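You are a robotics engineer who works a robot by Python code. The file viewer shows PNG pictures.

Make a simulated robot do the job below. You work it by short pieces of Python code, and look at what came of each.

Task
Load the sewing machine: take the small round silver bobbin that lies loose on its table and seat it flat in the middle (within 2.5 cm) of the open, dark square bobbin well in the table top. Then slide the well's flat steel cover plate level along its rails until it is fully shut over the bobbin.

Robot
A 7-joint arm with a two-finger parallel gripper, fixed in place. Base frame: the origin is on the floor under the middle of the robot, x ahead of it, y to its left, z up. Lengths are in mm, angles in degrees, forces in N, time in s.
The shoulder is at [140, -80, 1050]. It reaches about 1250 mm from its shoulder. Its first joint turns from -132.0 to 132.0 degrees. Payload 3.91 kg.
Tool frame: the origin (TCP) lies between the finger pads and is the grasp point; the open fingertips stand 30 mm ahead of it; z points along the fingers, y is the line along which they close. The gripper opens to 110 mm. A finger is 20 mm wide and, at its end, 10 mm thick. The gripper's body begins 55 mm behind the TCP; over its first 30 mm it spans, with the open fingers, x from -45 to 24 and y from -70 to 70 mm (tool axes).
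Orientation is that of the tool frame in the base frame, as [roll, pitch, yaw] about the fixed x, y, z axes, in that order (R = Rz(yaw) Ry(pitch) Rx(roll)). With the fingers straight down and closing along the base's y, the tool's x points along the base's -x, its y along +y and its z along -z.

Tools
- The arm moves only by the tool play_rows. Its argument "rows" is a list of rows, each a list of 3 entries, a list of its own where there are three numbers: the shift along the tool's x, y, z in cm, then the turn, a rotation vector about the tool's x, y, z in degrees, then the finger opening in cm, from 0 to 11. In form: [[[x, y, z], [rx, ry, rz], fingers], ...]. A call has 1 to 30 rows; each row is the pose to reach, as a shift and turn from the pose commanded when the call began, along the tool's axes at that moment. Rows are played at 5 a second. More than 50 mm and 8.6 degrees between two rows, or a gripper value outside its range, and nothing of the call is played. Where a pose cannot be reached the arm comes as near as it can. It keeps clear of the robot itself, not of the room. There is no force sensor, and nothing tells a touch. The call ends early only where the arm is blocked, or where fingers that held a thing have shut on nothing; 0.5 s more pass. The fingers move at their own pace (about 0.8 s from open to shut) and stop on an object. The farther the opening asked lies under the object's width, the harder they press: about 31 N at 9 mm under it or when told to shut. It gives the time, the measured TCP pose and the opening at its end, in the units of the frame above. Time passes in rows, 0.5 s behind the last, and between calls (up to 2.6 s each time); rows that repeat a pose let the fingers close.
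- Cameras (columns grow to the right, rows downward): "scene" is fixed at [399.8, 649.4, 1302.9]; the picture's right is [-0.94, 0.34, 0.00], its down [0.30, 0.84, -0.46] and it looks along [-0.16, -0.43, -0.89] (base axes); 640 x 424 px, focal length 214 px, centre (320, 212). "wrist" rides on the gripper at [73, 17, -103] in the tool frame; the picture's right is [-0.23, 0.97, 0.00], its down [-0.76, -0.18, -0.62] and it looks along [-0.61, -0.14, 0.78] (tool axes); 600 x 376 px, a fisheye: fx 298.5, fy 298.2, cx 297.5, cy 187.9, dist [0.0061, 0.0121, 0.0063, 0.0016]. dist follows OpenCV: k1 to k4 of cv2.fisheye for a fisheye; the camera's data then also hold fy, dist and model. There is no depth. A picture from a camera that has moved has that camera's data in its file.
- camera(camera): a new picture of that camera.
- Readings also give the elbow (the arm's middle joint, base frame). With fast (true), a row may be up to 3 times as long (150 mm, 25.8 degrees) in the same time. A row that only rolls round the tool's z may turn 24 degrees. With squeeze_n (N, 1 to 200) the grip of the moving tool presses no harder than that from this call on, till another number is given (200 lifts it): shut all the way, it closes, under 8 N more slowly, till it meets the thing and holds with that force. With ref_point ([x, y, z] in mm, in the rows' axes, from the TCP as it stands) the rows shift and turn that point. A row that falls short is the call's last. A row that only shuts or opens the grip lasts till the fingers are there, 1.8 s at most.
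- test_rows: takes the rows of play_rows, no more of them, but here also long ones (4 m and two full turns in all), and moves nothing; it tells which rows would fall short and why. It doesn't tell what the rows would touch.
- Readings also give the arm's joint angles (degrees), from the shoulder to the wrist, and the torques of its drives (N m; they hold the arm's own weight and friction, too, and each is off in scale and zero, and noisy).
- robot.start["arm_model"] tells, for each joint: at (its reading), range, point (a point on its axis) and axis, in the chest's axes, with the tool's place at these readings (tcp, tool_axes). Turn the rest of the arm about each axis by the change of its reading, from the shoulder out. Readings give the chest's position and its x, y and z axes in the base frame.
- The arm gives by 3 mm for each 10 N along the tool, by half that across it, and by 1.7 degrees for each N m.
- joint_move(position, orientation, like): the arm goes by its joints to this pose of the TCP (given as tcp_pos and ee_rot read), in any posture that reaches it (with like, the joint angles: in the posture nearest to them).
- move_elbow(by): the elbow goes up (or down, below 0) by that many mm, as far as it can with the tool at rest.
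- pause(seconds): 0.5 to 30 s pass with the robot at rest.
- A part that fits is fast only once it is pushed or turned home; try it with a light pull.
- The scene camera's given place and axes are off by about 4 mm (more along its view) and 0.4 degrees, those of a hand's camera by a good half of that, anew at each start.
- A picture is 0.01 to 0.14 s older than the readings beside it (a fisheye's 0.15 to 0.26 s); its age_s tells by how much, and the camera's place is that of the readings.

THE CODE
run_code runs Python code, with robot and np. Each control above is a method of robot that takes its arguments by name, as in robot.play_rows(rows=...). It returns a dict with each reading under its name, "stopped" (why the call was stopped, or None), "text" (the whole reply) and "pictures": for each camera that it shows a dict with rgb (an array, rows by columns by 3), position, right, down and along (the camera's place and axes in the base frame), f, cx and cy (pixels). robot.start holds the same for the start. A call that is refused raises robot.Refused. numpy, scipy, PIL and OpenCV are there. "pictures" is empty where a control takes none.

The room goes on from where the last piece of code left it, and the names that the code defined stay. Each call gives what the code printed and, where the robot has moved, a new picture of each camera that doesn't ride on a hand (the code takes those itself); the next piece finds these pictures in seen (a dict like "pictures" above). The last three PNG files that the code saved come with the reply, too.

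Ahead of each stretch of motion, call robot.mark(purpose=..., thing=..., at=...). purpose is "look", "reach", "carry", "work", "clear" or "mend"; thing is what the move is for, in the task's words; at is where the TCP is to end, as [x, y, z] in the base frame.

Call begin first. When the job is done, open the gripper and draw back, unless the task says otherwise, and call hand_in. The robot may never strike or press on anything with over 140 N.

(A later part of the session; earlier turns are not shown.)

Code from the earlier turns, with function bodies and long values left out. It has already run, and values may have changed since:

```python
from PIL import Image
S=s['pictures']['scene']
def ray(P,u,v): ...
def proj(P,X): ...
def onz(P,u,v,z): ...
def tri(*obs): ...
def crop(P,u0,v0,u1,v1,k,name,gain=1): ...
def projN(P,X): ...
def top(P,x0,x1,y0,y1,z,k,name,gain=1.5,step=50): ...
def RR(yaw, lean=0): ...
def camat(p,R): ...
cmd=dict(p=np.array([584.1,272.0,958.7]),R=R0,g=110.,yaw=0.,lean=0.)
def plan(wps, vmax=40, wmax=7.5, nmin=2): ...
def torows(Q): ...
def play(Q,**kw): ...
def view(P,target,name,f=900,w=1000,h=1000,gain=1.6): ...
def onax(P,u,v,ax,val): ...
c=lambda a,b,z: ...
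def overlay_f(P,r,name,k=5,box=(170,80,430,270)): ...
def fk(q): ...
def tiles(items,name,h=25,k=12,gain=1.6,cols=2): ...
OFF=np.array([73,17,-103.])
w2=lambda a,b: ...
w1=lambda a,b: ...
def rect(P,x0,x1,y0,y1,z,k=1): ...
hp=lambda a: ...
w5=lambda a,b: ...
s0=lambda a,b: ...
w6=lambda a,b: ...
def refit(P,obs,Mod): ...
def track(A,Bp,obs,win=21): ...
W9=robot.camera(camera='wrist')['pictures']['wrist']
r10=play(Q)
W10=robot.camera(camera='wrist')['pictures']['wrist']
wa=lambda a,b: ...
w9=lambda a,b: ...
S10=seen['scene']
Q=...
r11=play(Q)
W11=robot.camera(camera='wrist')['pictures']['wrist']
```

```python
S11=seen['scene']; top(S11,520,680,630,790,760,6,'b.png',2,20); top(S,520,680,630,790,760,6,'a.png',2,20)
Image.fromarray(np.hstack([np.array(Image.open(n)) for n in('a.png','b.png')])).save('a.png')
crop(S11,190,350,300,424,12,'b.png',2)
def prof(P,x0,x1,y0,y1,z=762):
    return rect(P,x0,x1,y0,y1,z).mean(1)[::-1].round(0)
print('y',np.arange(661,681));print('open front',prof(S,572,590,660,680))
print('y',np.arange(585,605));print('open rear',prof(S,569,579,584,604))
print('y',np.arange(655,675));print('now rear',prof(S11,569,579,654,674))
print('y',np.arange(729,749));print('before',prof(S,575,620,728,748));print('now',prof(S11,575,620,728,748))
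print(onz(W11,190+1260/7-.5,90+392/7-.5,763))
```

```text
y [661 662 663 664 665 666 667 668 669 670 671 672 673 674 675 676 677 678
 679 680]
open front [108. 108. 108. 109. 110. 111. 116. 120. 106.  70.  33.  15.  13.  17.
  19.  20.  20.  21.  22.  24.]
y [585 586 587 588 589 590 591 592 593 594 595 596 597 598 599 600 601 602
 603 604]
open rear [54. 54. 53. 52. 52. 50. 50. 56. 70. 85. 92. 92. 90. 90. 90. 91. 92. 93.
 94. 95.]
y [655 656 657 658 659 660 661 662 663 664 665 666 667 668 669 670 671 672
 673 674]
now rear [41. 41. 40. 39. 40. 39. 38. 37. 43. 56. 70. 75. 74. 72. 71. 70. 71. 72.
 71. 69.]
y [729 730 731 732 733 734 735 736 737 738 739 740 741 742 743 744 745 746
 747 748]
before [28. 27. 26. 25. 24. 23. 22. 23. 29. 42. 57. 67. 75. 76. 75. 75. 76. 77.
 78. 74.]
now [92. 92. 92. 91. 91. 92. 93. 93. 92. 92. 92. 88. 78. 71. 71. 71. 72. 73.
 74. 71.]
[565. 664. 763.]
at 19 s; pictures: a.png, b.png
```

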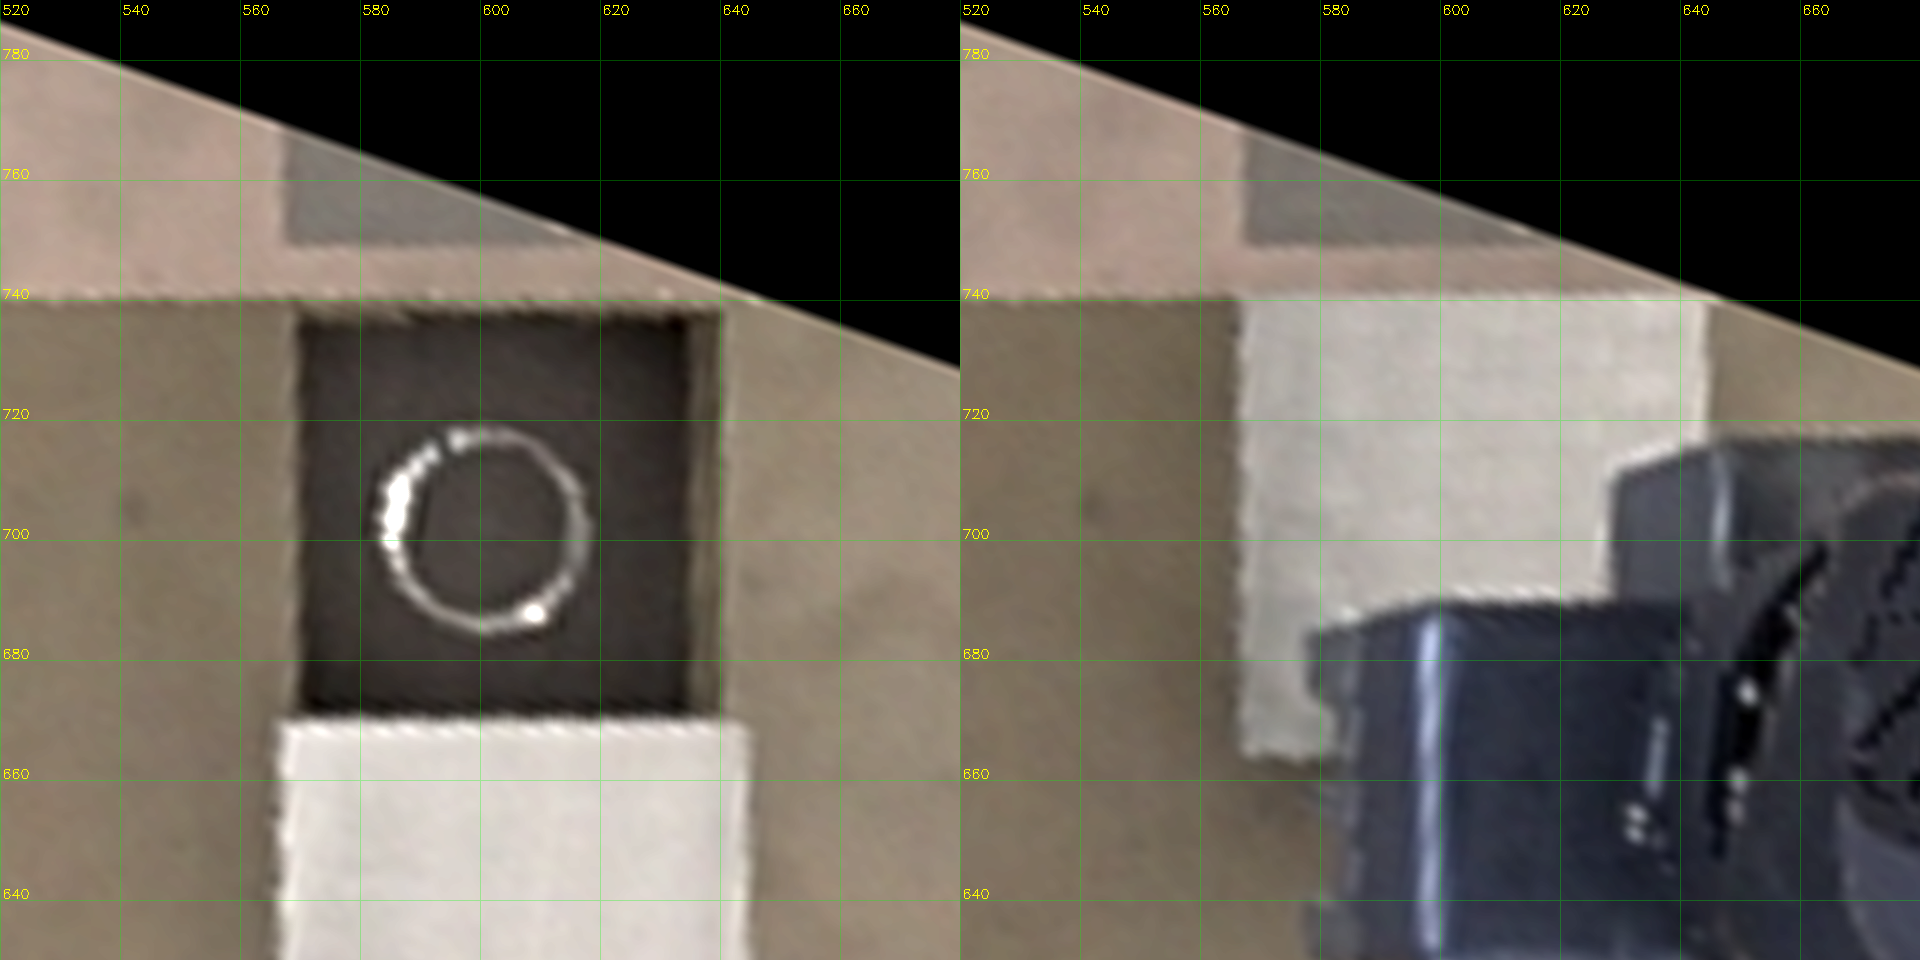

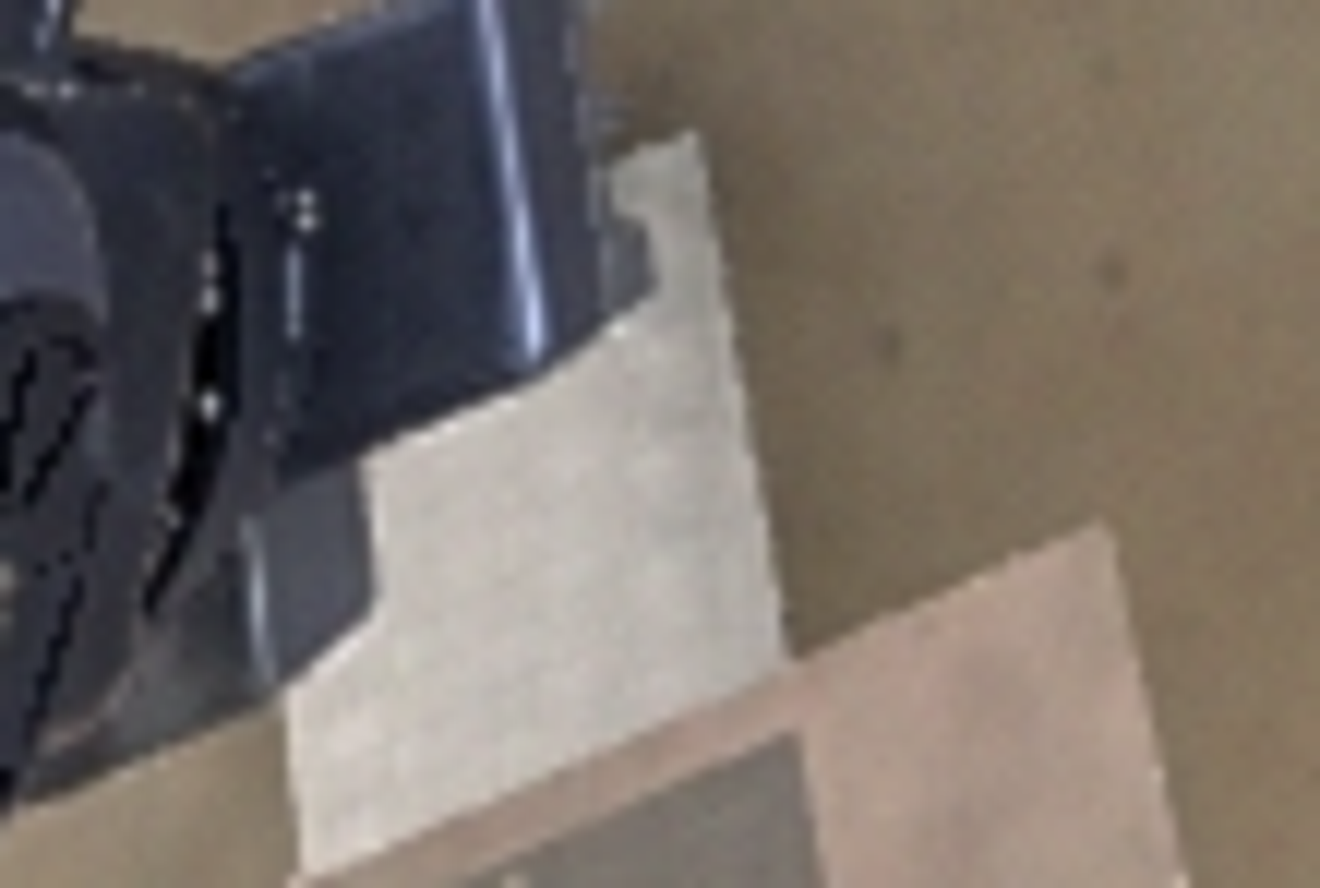

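```python
robot.mark(purpose='clear',thing='steel cover plate',at=[601,560,920])
Q=plan([(601.5,644,799,90,0,16),(601.5,615,845,90,0,55),(601,560,920,90,0,110)],vmax=30); print(Q)
r12=play(Q)
S12=robot.camera(camera='scene')['pictures']['scene']
top(S12,520,680,630,790,760,6,'a.png',2,20)
print('y',np.arange(655,675));print('rear',prof(S12,569,579,654,674))
print('y',np.arange(729,749));print('front',prof(S12,575,620,728,748))
```

```text
[[601.5 644.3 798.7  90.    0.   16. ]
 [601.5 630.4 817.8  90.    0.   28. ]
 [601.5 615.9 843.6  90.    0.   53.9]
 [601.4 599.1 868.   90.    0.   72.9]
 [601.3 581.7 891.9  90.    0.   90.6]
 [601.1 567.4 910.7  90.    0.  103.8]
 [601.  560.  920.   90.    0.  110. ]]
t: 20.4
tcp_pos: [597.7, 559.2, 920.0]
ee_rot: [180.0, -0.2, -90.1]
gripper_width: 110.1
joint angles: [-41.0, 42.6, 19.6, 91.3, -17.6, 49.3, -22.5]
joint torques: [0.29, -45.12, 4.37, -16.9, -0.07, -0.16, 0.24]
elbow: [428.8, 191.0, 1421.4]
joints allow a turn about the tool's z of: [250.0, -180.0]
chest position: [139.9, 0.9, 1051.3]
chest axes: [[1.0, -0.0002, -0.0001], [0.0002, 1.0, 0.0], [0.0001, 0.0, 1.0]]
stopped: None cmd [601. 560. 920.  90.   0. 110.]
y [655 656 657 658 659 660 661 662 663 664 665 666 667 668 669 670 671 672
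 673 674]
rear [ 54.  54.  53.  53.  53.  52.  49.  49.  57.  78.  98. 105. 102. 100.
  99.  98.  97.  96.  96.  96.]
y [729 730 731 732 733 734 735 736 737 738 739 740 741 742 743 744 745 746
 747 748]
front [99. 99. 99. 98. 98. 97. 98. 97. 97. 97. 97. 92. 81. 73. 73. 74. 74. 75.
 77. 73.]
at 20 s; pictures: scene, a.png
```

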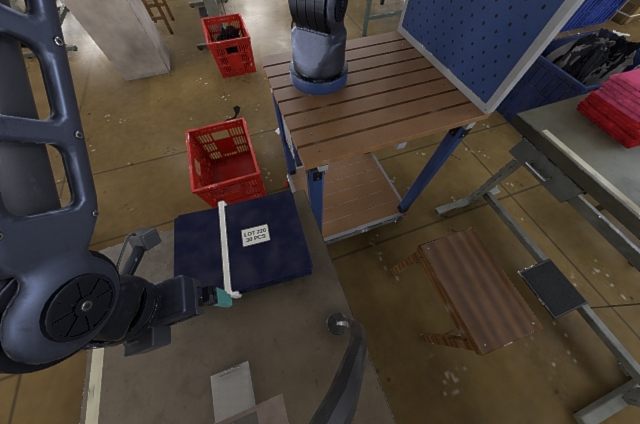

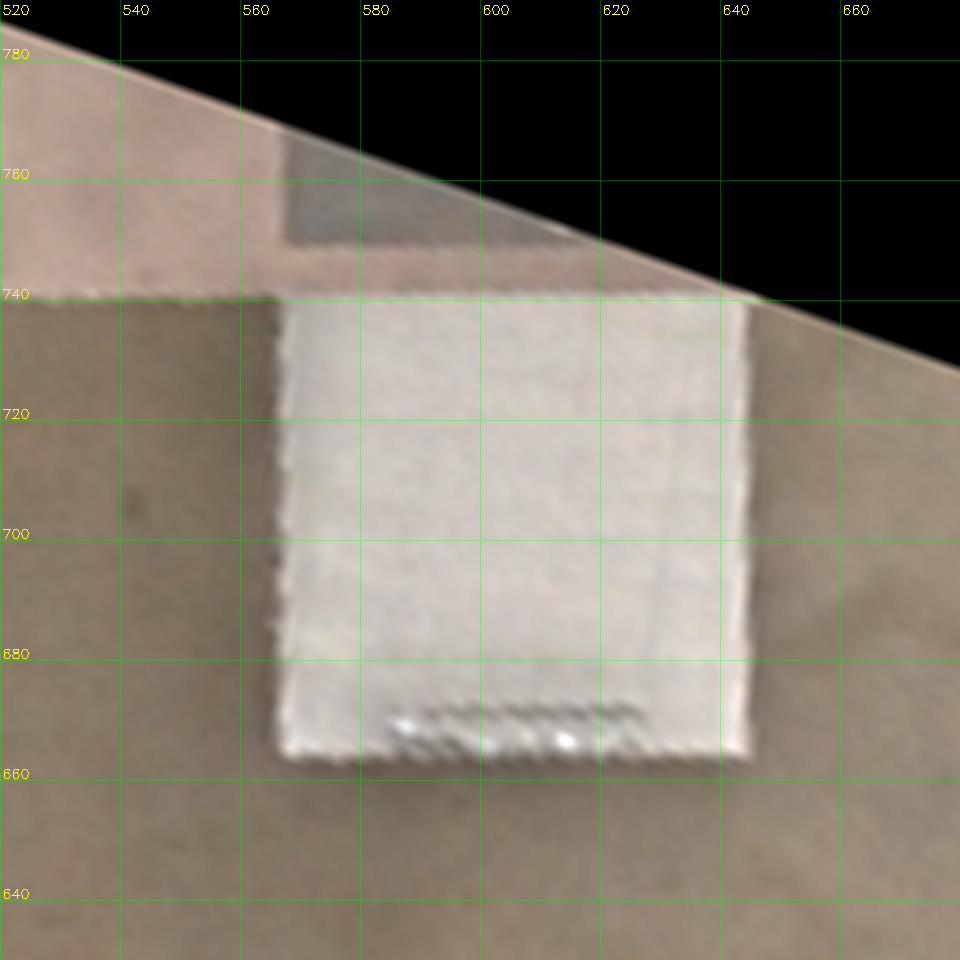

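Request:
hand_in()

```text
Handed in.
```

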